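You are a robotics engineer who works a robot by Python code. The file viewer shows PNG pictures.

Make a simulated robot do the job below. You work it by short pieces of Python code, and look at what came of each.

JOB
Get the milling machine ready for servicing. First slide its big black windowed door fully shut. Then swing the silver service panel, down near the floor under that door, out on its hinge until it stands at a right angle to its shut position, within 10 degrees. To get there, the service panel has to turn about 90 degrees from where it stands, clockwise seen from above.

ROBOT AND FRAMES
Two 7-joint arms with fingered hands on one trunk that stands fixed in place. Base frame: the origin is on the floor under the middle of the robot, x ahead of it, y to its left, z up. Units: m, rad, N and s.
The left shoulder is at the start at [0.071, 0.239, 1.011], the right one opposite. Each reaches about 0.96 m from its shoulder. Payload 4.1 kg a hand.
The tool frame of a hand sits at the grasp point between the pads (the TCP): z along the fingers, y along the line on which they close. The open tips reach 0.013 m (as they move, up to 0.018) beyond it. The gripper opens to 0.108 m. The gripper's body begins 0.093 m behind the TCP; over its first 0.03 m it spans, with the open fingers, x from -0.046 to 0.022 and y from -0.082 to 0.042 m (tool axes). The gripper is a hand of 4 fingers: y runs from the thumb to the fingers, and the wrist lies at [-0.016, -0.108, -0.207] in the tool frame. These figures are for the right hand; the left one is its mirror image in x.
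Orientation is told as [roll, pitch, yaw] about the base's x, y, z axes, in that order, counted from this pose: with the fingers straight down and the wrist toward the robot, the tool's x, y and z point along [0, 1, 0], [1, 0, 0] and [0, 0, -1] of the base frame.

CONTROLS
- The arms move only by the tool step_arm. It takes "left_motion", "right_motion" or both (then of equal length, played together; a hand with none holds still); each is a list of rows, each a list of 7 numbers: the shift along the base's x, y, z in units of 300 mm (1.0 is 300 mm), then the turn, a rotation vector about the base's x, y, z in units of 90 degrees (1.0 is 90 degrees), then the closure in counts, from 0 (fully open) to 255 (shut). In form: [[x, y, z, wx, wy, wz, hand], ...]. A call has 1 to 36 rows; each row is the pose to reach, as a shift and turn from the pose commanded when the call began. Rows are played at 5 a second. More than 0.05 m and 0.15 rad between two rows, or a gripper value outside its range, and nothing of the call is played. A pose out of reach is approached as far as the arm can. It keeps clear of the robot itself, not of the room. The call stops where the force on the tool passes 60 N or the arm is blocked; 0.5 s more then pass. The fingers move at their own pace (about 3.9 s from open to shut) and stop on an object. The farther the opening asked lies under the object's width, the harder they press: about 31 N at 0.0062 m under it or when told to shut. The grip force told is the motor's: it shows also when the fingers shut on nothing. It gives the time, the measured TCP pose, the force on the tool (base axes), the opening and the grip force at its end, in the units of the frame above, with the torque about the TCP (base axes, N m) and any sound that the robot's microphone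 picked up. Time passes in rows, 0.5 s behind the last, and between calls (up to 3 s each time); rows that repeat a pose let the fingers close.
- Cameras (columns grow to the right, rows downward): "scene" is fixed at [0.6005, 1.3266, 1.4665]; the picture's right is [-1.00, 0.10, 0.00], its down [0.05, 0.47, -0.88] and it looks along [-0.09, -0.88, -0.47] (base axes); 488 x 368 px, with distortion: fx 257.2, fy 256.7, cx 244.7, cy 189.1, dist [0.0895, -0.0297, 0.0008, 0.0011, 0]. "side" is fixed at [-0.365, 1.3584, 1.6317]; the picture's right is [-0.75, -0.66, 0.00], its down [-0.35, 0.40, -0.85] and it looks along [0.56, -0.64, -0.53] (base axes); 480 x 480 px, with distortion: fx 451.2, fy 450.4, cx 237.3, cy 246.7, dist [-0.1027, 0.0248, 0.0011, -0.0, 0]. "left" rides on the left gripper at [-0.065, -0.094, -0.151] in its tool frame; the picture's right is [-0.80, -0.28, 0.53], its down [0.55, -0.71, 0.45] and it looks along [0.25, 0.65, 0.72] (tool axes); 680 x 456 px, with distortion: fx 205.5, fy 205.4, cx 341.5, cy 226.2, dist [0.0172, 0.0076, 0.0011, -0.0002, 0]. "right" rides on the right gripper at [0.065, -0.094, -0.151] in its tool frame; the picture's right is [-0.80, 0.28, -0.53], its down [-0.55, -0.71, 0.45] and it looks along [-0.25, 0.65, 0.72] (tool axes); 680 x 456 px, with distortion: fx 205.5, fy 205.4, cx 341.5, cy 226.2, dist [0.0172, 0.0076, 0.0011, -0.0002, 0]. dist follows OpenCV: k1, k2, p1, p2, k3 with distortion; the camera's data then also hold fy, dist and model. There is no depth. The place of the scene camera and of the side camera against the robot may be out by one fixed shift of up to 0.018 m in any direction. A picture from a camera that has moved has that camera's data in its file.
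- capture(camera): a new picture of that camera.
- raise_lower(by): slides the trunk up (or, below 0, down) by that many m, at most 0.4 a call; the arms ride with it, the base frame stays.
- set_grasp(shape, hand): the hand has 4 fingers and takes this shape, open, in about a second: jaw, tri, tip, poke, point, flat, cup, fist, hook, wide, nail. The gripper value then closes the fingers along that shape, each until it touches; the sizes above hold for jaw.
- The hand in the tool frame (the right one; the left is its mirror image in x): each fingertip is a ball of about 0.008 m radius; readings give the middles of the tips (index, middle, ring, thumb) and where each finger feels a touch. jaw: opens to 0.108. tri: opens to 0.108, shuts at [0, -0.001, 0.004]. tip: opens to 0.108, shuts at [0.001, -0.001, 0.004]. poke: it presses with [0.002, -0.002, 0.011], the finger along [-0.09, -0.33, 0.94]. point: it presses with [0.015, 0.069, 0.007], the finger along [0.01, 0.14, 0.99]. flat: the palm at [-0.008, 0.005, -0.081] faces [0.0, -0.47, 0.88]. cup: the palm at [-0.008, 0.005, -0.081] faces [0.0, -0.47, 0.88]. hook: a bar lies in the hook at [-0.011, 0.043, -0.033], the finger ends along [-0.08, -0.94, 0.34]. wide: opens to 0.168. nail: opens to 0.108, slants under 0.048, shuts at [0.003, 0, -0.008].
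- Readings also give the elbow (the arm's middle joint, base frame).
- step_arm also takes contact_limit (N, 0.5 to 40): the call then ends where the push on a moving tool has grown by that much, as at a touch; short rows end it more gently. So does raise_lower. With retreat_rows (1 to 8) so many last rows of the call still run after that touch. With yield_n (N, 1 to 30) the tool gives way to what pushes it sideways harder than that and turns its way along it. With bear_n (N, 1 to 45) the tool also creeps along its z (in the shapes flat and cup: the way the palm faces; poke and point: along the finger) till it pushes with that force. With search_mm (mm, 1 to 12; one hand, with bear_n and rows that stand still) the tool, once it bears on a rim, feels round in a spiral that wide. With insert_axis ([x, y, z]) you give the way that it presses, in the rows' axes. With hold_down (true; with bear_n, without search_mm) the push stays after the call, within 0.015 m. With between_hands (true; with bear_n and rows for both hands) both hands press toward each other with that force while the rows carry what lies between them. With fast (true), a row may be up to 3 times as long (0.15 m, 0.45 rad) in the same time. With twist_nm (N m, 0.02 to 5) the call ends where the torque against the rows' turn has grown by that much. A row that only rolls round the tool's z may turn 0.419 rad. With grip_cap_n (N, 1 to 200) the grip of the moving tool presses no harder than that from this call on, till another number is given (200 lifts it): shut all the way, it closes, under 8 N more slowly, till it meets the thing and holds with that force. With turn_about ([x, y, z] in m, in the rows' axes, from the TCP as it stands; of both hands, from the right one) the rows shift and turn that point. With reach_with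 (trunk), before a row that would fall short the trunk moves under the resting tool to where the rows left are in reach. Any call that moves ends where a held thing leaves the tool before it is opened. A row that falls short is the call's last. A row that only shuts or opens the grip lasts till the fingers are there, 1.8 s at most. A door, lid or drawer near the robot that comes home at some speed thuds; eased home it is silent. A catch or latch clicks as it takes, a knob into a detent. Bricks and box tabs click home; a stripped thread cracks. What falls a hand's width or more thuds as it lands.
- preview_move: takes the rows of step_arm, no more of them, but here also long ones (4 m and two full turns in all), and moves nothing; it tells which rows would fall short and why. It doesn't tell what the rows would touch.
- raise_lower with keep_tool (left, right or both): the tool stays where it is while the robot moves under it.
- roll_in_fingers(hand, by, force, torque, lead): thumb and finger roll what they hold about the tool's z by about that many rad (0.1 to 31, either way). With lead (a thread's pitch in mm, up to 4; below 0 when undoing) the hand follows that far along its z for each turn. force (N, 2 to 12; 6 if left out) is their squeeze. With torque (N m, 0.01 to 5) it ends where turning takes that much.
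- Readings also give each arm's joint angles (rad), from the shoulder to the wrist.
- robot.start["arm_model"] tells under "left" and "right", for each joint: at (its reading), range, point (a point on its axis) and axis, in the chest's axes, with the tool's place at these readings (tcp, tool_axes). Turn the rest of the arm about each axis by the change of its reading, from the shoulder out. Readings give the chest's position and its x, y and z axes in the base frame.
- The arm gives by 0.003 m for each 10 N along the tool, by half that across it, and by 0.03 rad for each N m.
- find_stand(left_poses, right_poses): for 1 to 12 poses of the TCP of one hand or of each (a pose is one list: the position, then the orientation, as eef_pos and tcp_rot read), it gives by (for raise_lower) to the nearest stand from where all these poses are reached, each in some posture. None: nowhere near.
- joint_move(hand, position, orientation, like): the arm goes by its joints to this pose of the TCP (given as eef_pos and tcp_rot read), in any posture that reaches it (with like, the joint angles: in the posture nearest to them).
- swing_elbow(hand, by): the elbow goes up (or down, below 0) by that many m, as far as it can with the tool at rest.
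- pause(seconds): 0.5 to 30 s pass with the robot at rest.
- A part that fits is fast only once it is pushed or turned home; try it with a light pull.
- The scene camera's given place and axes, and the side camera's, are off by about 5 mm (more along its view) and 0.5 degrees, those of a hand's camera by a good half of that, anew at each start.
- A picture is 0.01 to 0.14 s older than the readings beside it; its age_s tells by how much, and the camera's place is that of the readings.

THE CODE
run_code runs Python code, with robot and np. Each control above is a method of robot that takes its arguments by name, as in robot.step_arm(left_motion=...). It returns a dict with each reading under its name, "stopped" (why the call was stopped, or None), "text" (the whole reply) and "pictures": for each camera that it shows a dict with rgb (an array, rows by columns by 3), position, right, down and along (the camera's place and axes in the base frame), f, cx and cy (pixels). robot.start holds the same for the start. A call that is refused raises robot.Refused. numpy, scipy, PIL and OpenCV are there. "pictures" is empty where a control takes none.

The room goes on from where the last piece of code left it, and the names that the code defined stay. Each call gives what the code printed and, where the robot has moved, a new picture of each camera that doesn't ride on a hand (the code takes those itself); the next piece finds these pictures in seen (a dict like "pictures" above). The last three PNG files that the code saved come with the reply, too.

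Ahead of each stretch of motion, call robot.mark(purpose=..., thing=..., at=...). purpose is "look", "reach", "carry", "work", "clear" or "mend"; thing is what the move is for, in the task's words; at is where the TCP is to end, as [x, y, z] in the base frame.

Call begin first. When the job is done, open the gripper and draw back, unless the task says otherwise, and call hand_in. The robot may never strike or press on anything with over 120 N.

Request:
begin()

```text
The code runs in /workdir/runs/start0.
time_s: 0.0
left_eef_pos: [0.4196, 0.5281, 1.3311]
left_tcp_rot: [0.0, 0.001, -0.001]
left_wrist_force: [0.2, 0.4, 1.1]
left_moment: [0.0, 0.03, -0.01]
left_width: 0.1075
left_gripper_force: 0.2
left_shape: jaw
left_fingertips: [[-0.0096, 0.0609, 0.004], [0.0098, 0.0611, 0.0037], [0.0287, 0.0619, -0.0002], [0.0078, -0.0608, 0.0019]]
left_joint angles: [0.061, 2.295, 0.714, 1.246, 2.122, -1.738, 0.187]
left_elbow: [0.0836, 0.5144, 1.2804]
right_eef_pos: [0.4825, 0.071, 1.2656]
right_tcp_rot: [0.0, 0.002, 0.0]
right_wrist_force: [-0.2, 0.2, 0.3]
right_moment: [-0.03, -0.03, -0.01]
right_width: 0.1082
right_gripper_force: 0.0
right_shape: jaw
right_fingertips: [[0.0092, 0.0604, 0.0034], [-0.0099, 0.0615, 0.0037], [-0.0275, 0.0618, -0.0007], [-0.0071, -0.0609, 0.0022]]
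right_joint angles: [2.299, 0.62, -1.038, 1.21, -1.562, 1.916, -2.025]
right_elbow: [0.3563, -0.2424, 1.321]
trunk travel left (down, up): [-0.518, 0.422]
chest position: [0.0027, 0.0023, 1.0114]
chest axes: [[1.0, 0.0, -0.0028], [0.0, 1.0, -0.002], [0.0028, 0.002, 1.0]]
at 0 s; pictures: scene, side
```

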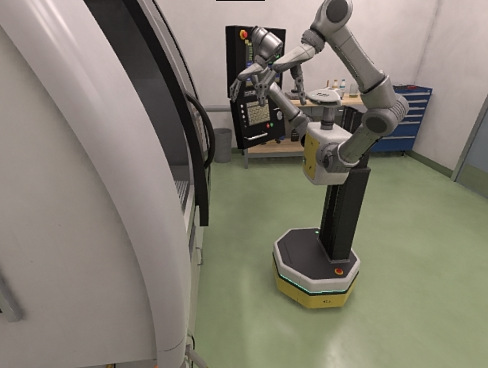

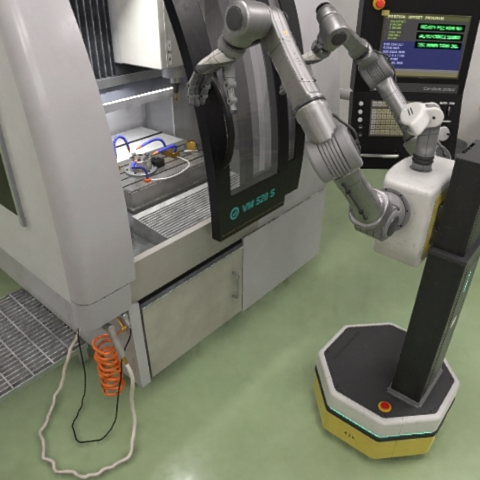

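```python
import numpy as np, cv2
from PIL import Image
print(robot.start.keys())
print(robot.start['arm_model'])
P={}
for c in ['scene','side','left','right']:
    r=robot.capture(camera=c)
    P[c]=r['pictures'][c]
    print(c,{k:v for k,v in P[c].items() if k!='rgb'})
def save(p,name,s=2,box=None):
    im=Image.fromarray(np.asarray(p['rgb']).astype(np.uint8))
    if box: im=im.crop(box)
    im=im.resize((int(im.width*s),int(im.height*s)),Image.LANCZOS)
    im.save(name)
save(P['scene'],'scene0.png',3)
save(P['side'],'side0.png',2.5)
save(P['left'],'left0.png',2)
save(P['right'],'right0.png',2)
```

```text
dict_keys(['stopped', 'text', 'time_s', 'left_eef_pos', 'left_tcp_rot', 'left_wrist_force', 'left_moment', 'left_width', 'left_gripper_force', 'left_shape', 'left_fingertips', 'left_joint angles', 'left_elbow', 'right_eef_pos', 'right_tcp_rot', 'right_wrist_force', 'right_moment', 'right_width', 'right_gripper_force', 'right_shape', 'right_fingertips', 'right_joint angles', 'right_elbow', 'trunk travel left (down, up)', 'chest position', 'chest axes', 'pictures', 'arm_model'])
{'left': {'at': [0.06161, 2.29528, 0.71367, 1.24599, 2.12249, -1.73817, 0.1871], 'range': [[-1.15192, 2.96706], [-0.40143, 2.56563], [-2.56563, 2.56563], [0.03491, 2.51327], [-2.86234, 2.86234], [-2.00713, 2.00713], [-3.00197, 3.00197]], 'point': [[0.0672, 0.1637, 0.0008], [0.0685, 0.2372, 0.001], [0.0654, 0.3231, 0.0772], [0.0807, 0.5094, 0.2719], [0.1435, 0.5166, 0.3622], [0.3037, 0.5388, 0.531], [0.337, 0.5389, 0.4872]], 'axis': [[0.0008, -0.9548, -0.2974], [0.9979, -0.0183, 0.0615], [0.0272, -0.7478, -0.6634], [0.6972, 0.4898, -0.5235], [-0.6702, 0.1861, -0.7184], [-0.1488, -0.9821, -0.1156], [-0.6053, -0.002, 0.796]], 'slides': [False, False, False, False, False, False, False], 'tcp': [0.4128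, 0.5232, 0.3245], 'tool_axes': [[0.0008, 1.0, 0.0031], [1.0, -0.0008, 0.0044], [0.0044, 0.0031, -1.0]]}, 'right': {'at': [2.29808, 0.61924, -1.03812, 1.20899, -1.5619, 1.9162, -2.02423], 'range': [[-1.15192, 2.96706], [-0.40143, 2.56563], [-2.56563, 2.56563], [0.03491, 2.51327], [-2.86234, 2.86234], [-2.00713, 2.00713], [-3.00197, 3.00197]], 'point': [[0.0672, -0.1677, 0.0002], [0.0834, -0.2306, 0.0347], [0.1646, -0.2438, 0.1148], [0.3499, -0.2447, 0.311], [0.3852, -0.1694, 0.3834], [0.3661, 0.0487, 0.4652], [0.3993, 0.0489, 0.4214]], 'axis': [[-0.0008, -0.9559, 0.2936], [0.6668, -0.2193, -0.7122], [0.7073, -0.1146, 0.6975], [-0.6936, -0.3032, 0.6535], [0.1226, 0.8442, 0.5218], [-0.716, 0.4393, -0.5426], [0.6052, 0.0031, -0.7961]], 'slides': [False, False, False, False, False, False, False], 'tcp': [0.4751, 0.0657, 0.2587], 'tool_axes': [[-0.0007, 1.0, 0.0033], [1.0, 0.0007, 0.0042], [0.0042, 0.0033, -1.0]]}}
scene {'position': array([0.6005, 1.3266, 1.4665]), 'right': array([-0.9951,  0.099 ,  0.    ]), 'down': array([ 0.0465,  0.4671, -0.883 ]), 'along': array([-0.0874, -0.8786, -0.4694]), 'f': 257.2, 'cx': 244.7, 'cy': 189.1, 'fy': 256.7, 'dist': array([ 0.0895, -0.0297,  0.0008,  0.0011,  0.    ]), 'model': 'radial', 'age_s': 0.093}
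side {'position': array([-0.365 ,  1.3584,  1.6317]), 'right': array([-0.7549, -0.6559,  0.    ]), 'down': array([-0.3475,  0.3999, -0.8481]), 'along': array([ 0.5563, -0.6402, -0.5298]), 'f': 451.2, 'cx': 237.3, 'cy': 246.7, 'fy': 450.4, 'dist': array([-0.1027,  0.0248,  0.0011, -0.    ,  0.    ]), 'model': 'radial', 'age_s': 0.102}
left {'position': array([0.3281, 0.4632, 1.481 ]), 'right': array([-0.2864, -0.7978, -0.5305]), 'down': array([-0.7066,  0.5499, -0.4454]), 'along': array([ 0.6471,  0.2473, -0.7212]), 'f': 205.5, 'cx': 341.5, 'cy': 226.2, 'fy': 205.4, 'dist': array([ 0.0172,  0.0076,  0.0011, -0.0002,  0.    ]), 'model': 'radial', 'age_s': 0.096}
right {'position': array([0.3881, 0.1352, 1.4186]), 'right': array([ 0.2839, -0.797 ,  0.5332]), 'down': array([-0.7058, -0.5501, -0.4463]), 'along': array([ 0.6489, -0.2495, -0.7188]), 'f': 205.5, 'cx': 341.5, 'cy': 226.2, 'fy': 205.4, 'dist': array([ 0.0172,  0.0076,  0.0011, -0.0002,  0.    ]), 'model': 'radial', 'age_s': 0.094}
at 0 s; pictures: side0.png, left0.png, right0.png
```

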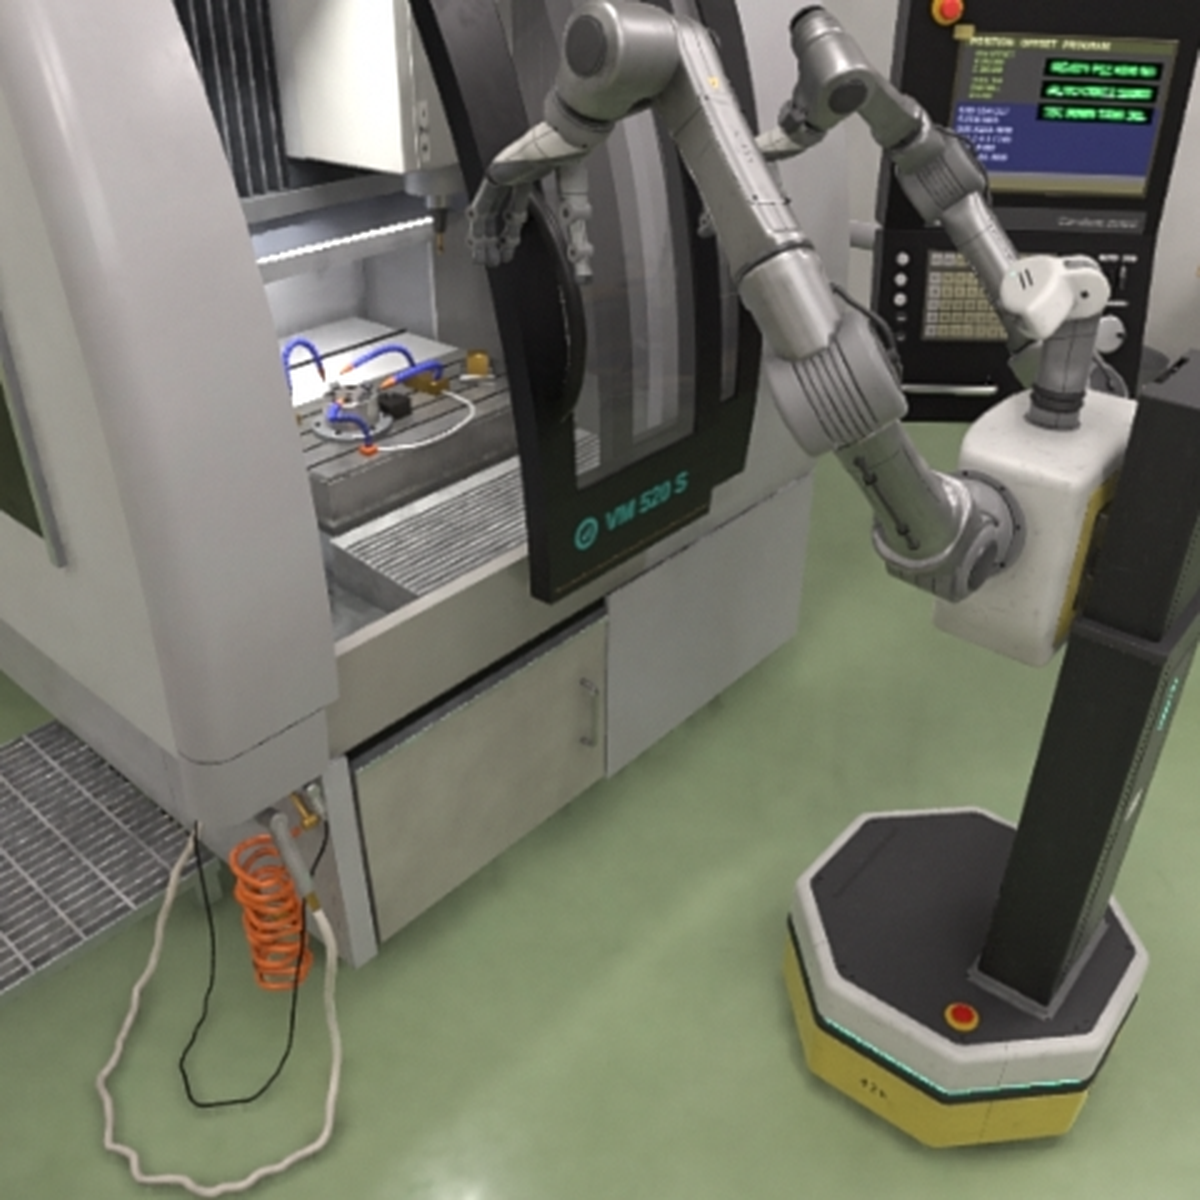

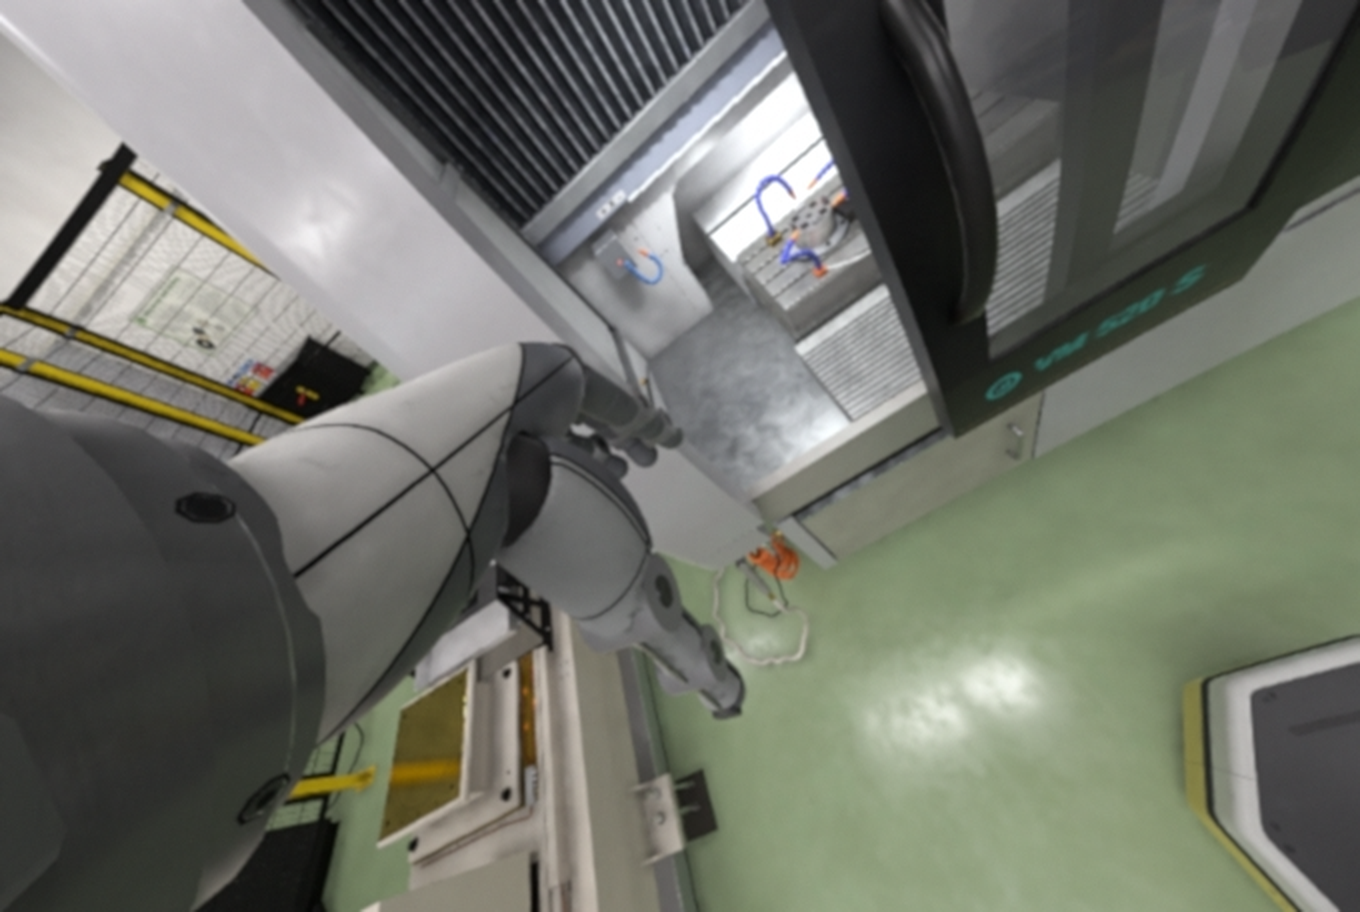

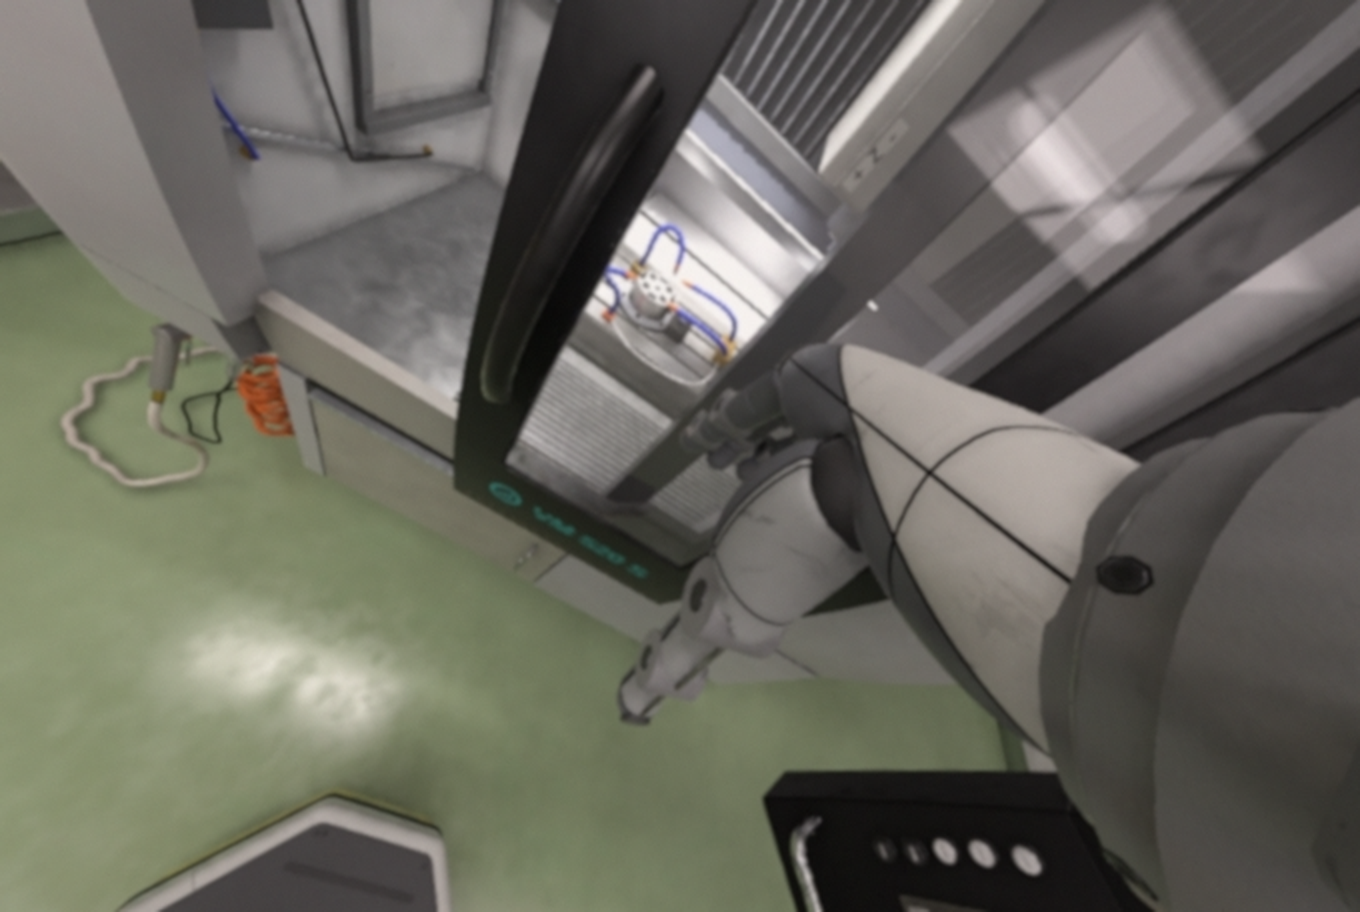

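View /workdir/runs/start0/scene0.png

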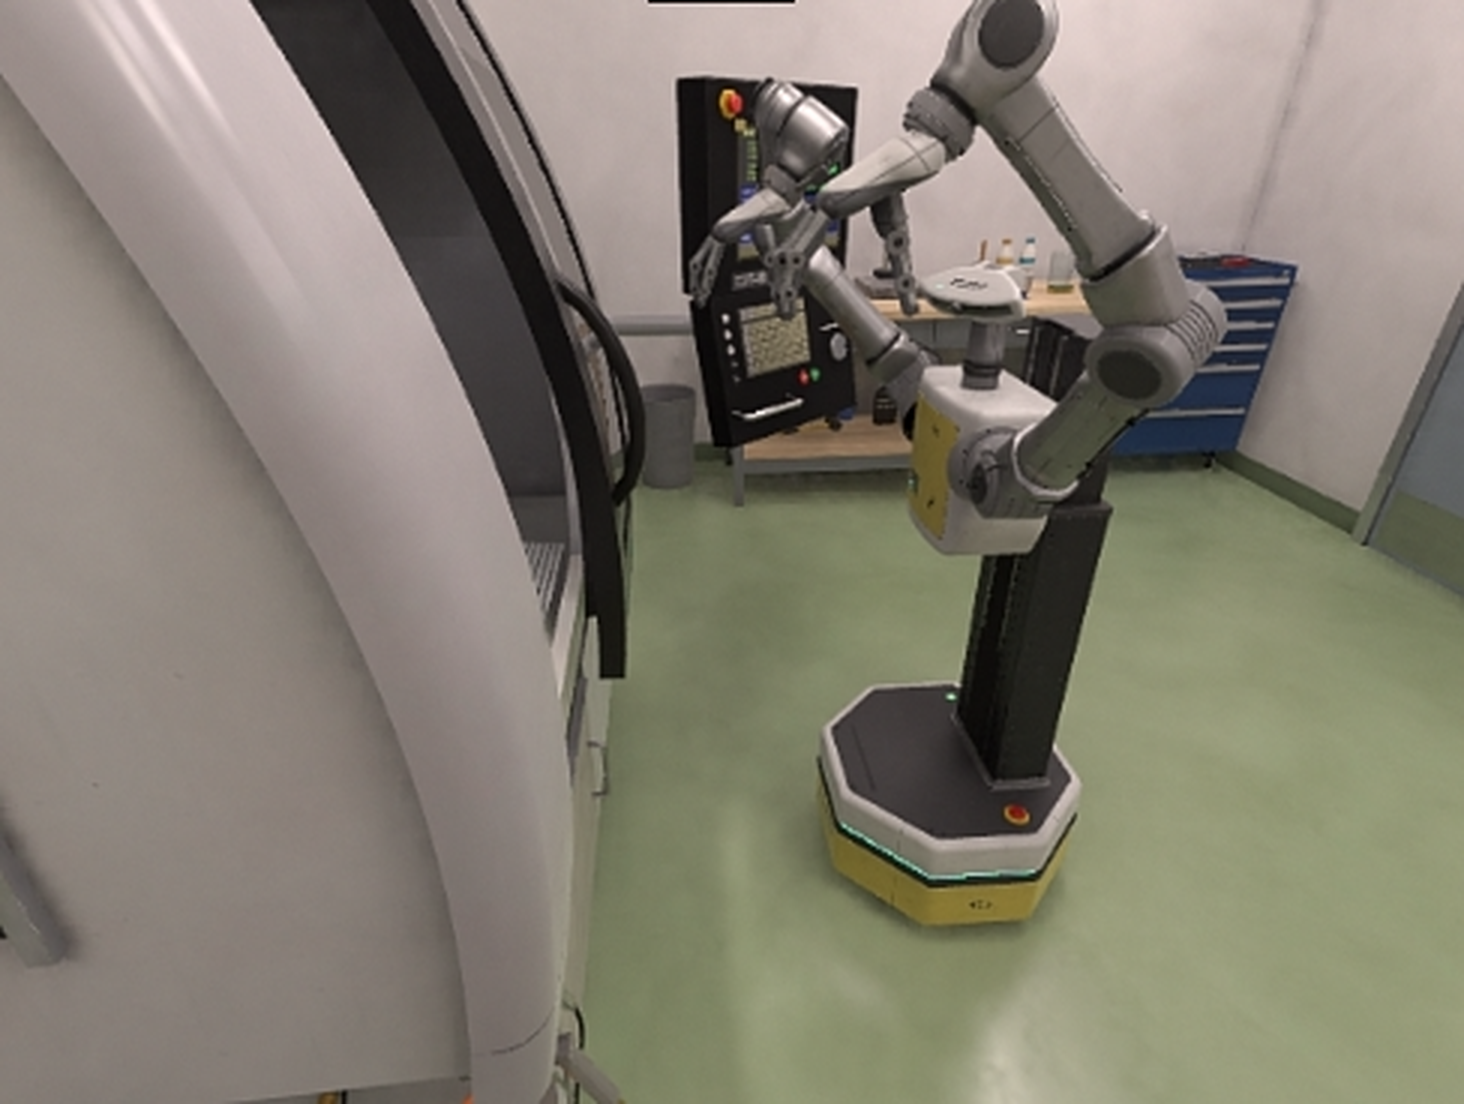

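```python
from PIL import ImageDraw
def K(p): return np.array([[p['f'],0,p['cx']],[0,p.get('fy',p['f']),p['cy']],[0,0,1.]])
def Rm(p):
    R=np.stack([p['right'],p['down'],p['along']],1).astype(float)
    u,s,vt=np.linalg.svd(R); return u@vt
def ray(p,u,v):
    n=cv2.undistortPointsIter(np.array([[[u,v]]],float),K(p),np.array(p['dist'],float),None,None,(cv2.TERM_CRITERIA_COUNT|cv2.TERM_CRITERIA_EPS,100,1e-9))[0,0]
    d=Rm(p)@np.array([n[0],n[1],1.]); return np.array(p['position'],float),d/np.linalg.norm(d)
def proj(p,X):
    X=np.atleast_2d(np.array(X,float)); c=(X-p['position'])@Rm(p)
    uv,_=cv2.projectPoints(c,np.zeros(3),np.zeros(3),K(p),np.array(p['dist'],float)); return uv[:,0,:]
def tri(obs,verbose=True):
    A=np.zeros((3,3));b=np.zeros(3)
    for p,u,v in obs:
        o,d=ray(p,u,v);M=np.eye(3)-np.outer(d,d);A+=M;b+=M@o
    X=np.linalg.solve(A,b)
    if verbose: print(np.round(X,4),[np.round(proj(p,X)[0]-[u,v],1) for p,u,v in obs])
    return X
def onplane(p,u,v,n,c):
    o,d=ray(p,u,v);n=np.array(n,float);return o+d*(c-n@o)/(n@d)
def zoom(p,box,name,s=8,gamma=1.0,step=10,pts=None):
    a=np.asarray(p['rgb']).astype(float)/255
    a=(a**gamma*255).astype(np.uint8)
    im=Image.fromarray(a).crop(box); im=im.resize((im.width*s,im.height*s),Image.BICUBIC)
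    d=ImageDraw.Draw(im)
    for x in range((box[0]//step+1)*step,box[2],step):
        X=(x-box[0]+.5)*s; d.line([(X,0),(X,8)],fill='yellow'); d.text((X+2,8),str(x),fill='yellow')
        for y in range((box[1]//step+1)*step,box[3],step):
            Y=(y-box[1]+.5)*s; d.ellipse([X-1,Y-1,X+1,Y+1],fill='cyan')
    for y in range((box[1]//step+1)*step,box[3],step):
        Y=(y-box[1]+.5)*s; d.line([(0,Y),(8,Y)],fill='yellow'); d.text((10,Y-5),str(y),fill='yellow')
    if pts is not None:
        for u,v in proj(p,pts):
            X=(u-box[0]+.5)*s;Y=(v-box[1]+.5)*s; d.ellipse([X-2,Y-2,X+2,Y+2],fill='red')
    im.save(name)
zoom(P['side'],(180,60,300,260),'a.png',6,0.55)
zoom(P['scene'],(160,75,240,275),'b.png',6,0.55)
zoom(P['right'],(210,10,360,260),'c.png',5,0.55)
```

```text
at 0 s; pictures: a.png, b.png, c.png
```

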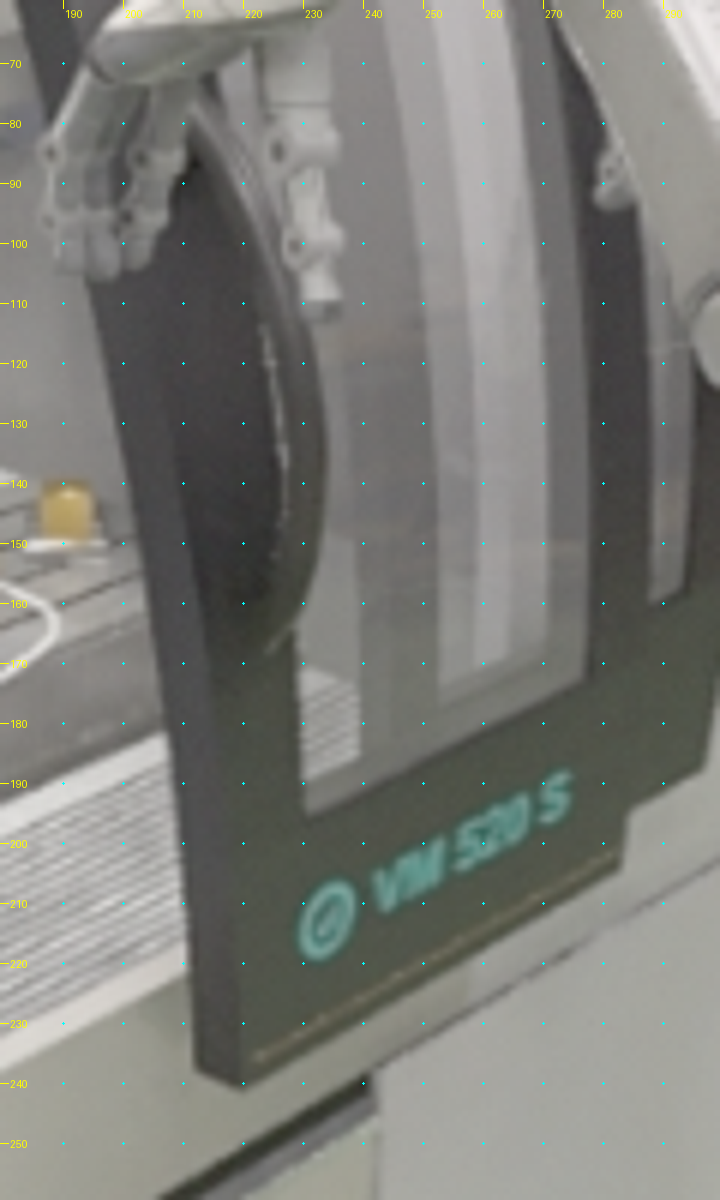

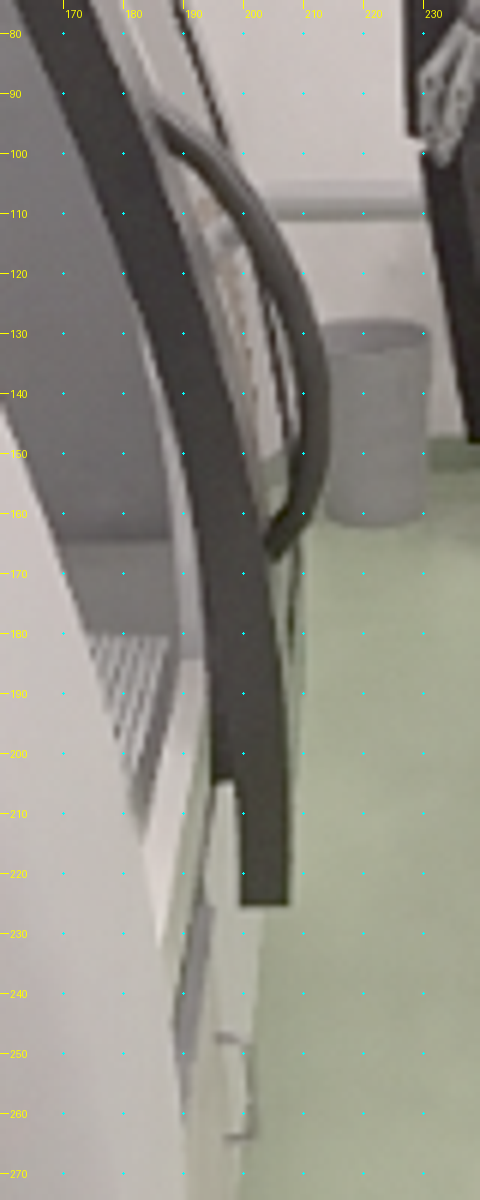

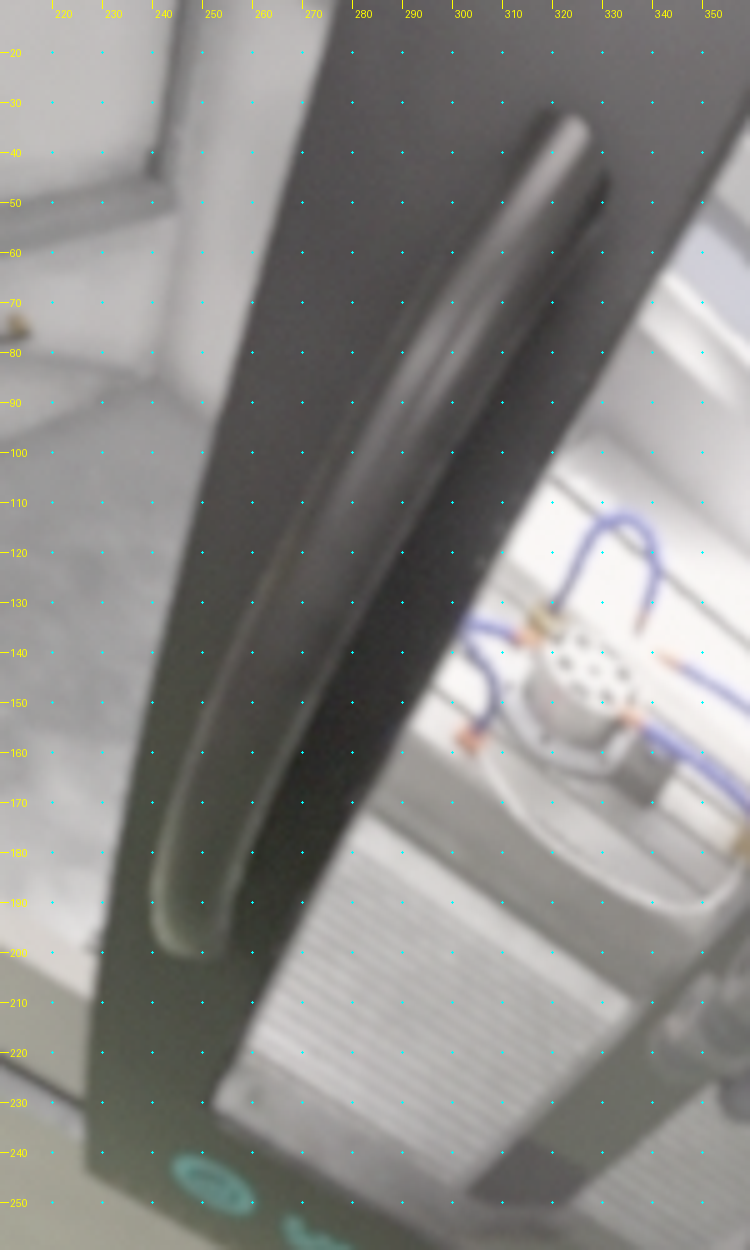

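```python
zoom(P['side'],(120,225,260,395),'a.png',7,0.8)
zoom(P['left'],(370,0,560,300),'b.png',4,0.55)
zoom(P['right'],(110,130,350,330),'c.png',5,0.7)
```

```text
at 0 s; pictures: a.png, b.png, c.png
```

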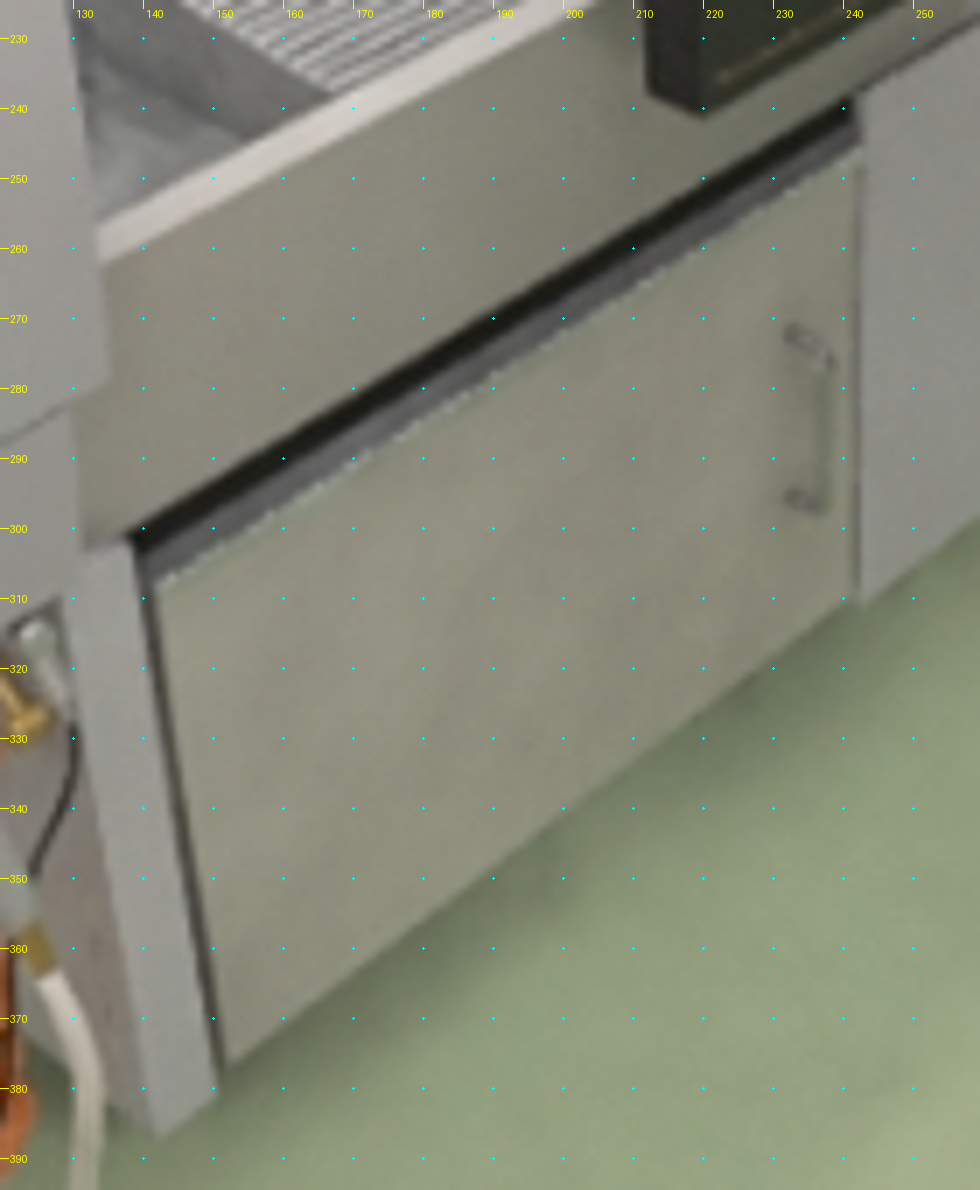

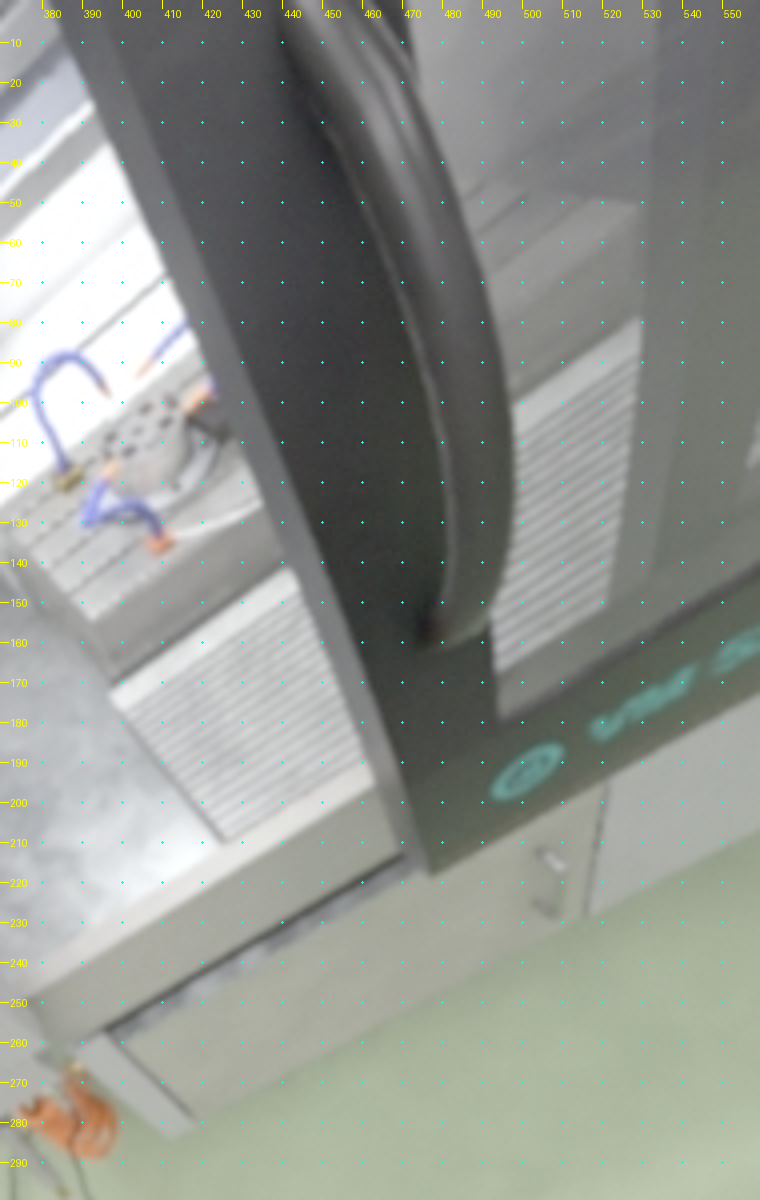

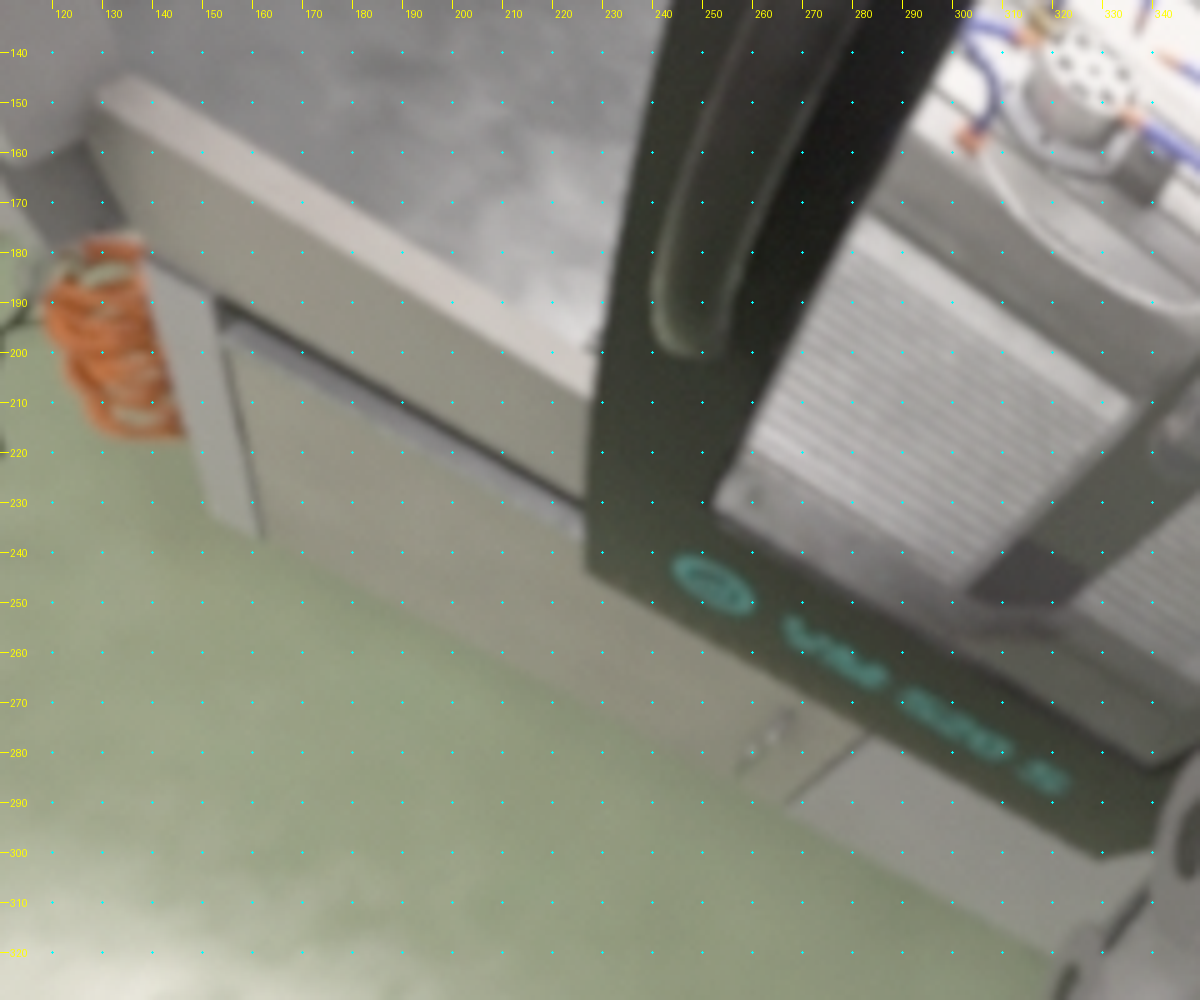

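```python
S,D,L,R_=P['scene'],P['side'],P['left'],P['right']
print('door bottom-left front'); tri([(S,207.5,225.5),(D,220,241),(L,477,218.5),(R_,226.5,243.5)])
tri([(L,477,218.5),(R_,226.5,243.5)]); tri([(S,207.5,225.5),(D,220,241)])
print('door bottom-right front'); tri([(D,283,204),(L,621,139),(R_,329.5,301.5)])
print('logo'); tri([(D,233.8,212.8),(L,501.3,192.3),(R_,252.2,246.5)])
print('window corner'); tri([(D,230.3,195.5),(L,494,179.5),(R_,252,231)])
print('handle bottom'); tri([(S,204.5,166),(D,223,167),(L,482,158),(R_,247,197)])
print('handle top'); tri([(S,185,94),(R_,324,38)])
print('panel top-left'); tri([(D,141.5,308),(L,400,260),(R_,155,198.5)])
print('panel bottom-left'); tri([(D,152,377),(L,418.5,279.5),(R_,162.5,237)])
print('panel bottom-right'); tri([(D,241.5,310),(L,515.5,228),(R_,266.5,290)])
print('post bottom-left'); tri([(D,142.5,387),(L,413,284),(R_,152,232.5)])
print('p-handle top base'); tri([(S,195.5,247.3),(D,232.5,272),(L,504,212),(R_,267,272.5)])
print('p-handle top out'); tri([(S,200.5,248),(D,237.5,275),(L,509.5,216),(R_,264,277)])
print('p-handle bot base'); tri([(S,197,264),(D,232.5,295.5),(L,503,225),(R_,260,280.5)])
print('p-handle bot out'); tri([(S,201.3,264),(D,237,297),(L,508,228),(R_,257.5,284)])
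print('sill left top front'); tri([(D,134,262.5),(L,377,249),(R_,127.5,151)])
print('column lower corner'); tri([(D,135,279),(R_,112,163)])
```

```text
door bottom-left front
[0.689  0.242  0.6936] [array([-1.3, -1. ]), array([1.4, 1.4]), array([0.7, 0.6]), array([-0.8, -1.5])]
[0.694  0.239  0.6824] [array([0.7, 0.7]), array([ 0.5, -0.9])]
[0.6816 0.2599 0.706 ] [array([-0.1, -1. ]), array([-0.4,  1.2])]
door bottom-right front
[ 0.6855 -0.1761  0.7055] [array([1. , 0.5]), array([ 1.5, -1.1]), array([-0.6, -1.7])]
logo
[0.6818 0.1654 0.7946] [array([1.6, 1. ]), array([ 0.4, -0.5]), array([-0. , -2.4])]
window corner
[0.6828 0.186  0.8778] [array([1.3, 1. ]), array([ 0.9, -0. ]), array([ 0.4, -2.8])]
handle bottom
[0.6767 0.2262 1.0086] [array([-0.3, -0.1]), array([2.3, 1.1]), array([-1.4,  0.4]), array([ 0.5, -2.5])]
handle top
[0.7288 0.2202 1.3179] [array([-0.3, -0.8]), array([-1.5,  2.5])]
panel top-left
[0.7967 0.5768 0.4976] [array([2.3, 1.7]), array([ 0.3, -0.3]), array([ 0.1, -2.9])]
panel bottom-left
[0.7986 0.5816 0.1131] [array([0.9, 0.6]), array([0.6, 0.2]), array([ 0.2, -1.6])]
panel bottom-right
[ 0.8004 -0.0233  0.1125] [array([0.9, 0.4]), array([ 0.2, -0.2]), array([-0.1, -0.9])]
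post bottom-left
[0.7998 0.6339 0.0932] [array([1.5, 0.5]), array([-0.3,  0.2]), array([ 0.7, -1. ])]
p-handle top base
[0.7856 0.0566 0.4001] [array([-1. , -0.5]), array([1.7, 1. ]), array([1.2, 0.4]), array([-0.6, -1.9])]
p-handle top out
[0.7581 0.0553 0.3945] [array([-1.4, -0.9]), array([1.3, 1.1]), array([0.9, 0.8]), array([-0.7, -1.1])]
p-handle bot base
[0.7867 0.0548 0.2595] [array([-0.7, -0.2]), array([1.9, 0.7]), array([1.4, 0.5]), array([-0.4, -2.2])]
p-handle bot out
[0.7611 0.0538 0.2609] [array([-1. , -0.8]), array([1.5, 1. ]), array([0.7, 0.8]), array([-0.3, -1.5])]
sill left top front
[0.7714 0.6053 0.7416] [array([0.3, 0.8]), array([ 1. , -0.1]), array([-0.7, -2.3])]
column lower corner
[0.7413 0.6256 0.6932] [array([1.7, 1.3]), array([ 0.5, -2.5])]
at 0 s; pictures: none, as the robot has not moved
```

```python
from scipy.spatial.transform import Rotation as Rot
R0=np.array([[0,1,0],[1,0,0],[0,0,-1.]]).T
def rpy2R(r): return Rot.from_euler('xyz',r).as_matrix()@R0
def R2rpy(R): return Rot.from_matrix(R@R0.T).as_euler('xyz')
st=robot.start
tips={}
for h in ['left','right']:
    Rr=rpy2R(st[h+'_tcp_rot']); tips[h]=np.array(st[h+'_eef_pos'])+np.array(st[h+'_fingertips'])@Rr.T
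allt=np.vstack([tips['left'],tips['right']])
zoom(S,(220,60,320,120),'a.png',12,0.8,pts=allt)
zoom(D,(175,60,300,125),'b.png',10,0.8,pts=allt)
zoom(R_,(280,170,440,380),'c.png',5,0.8,pts=tips['right'])
```

```text
at 0 s; pictures: a.png, b.png, c.png
```

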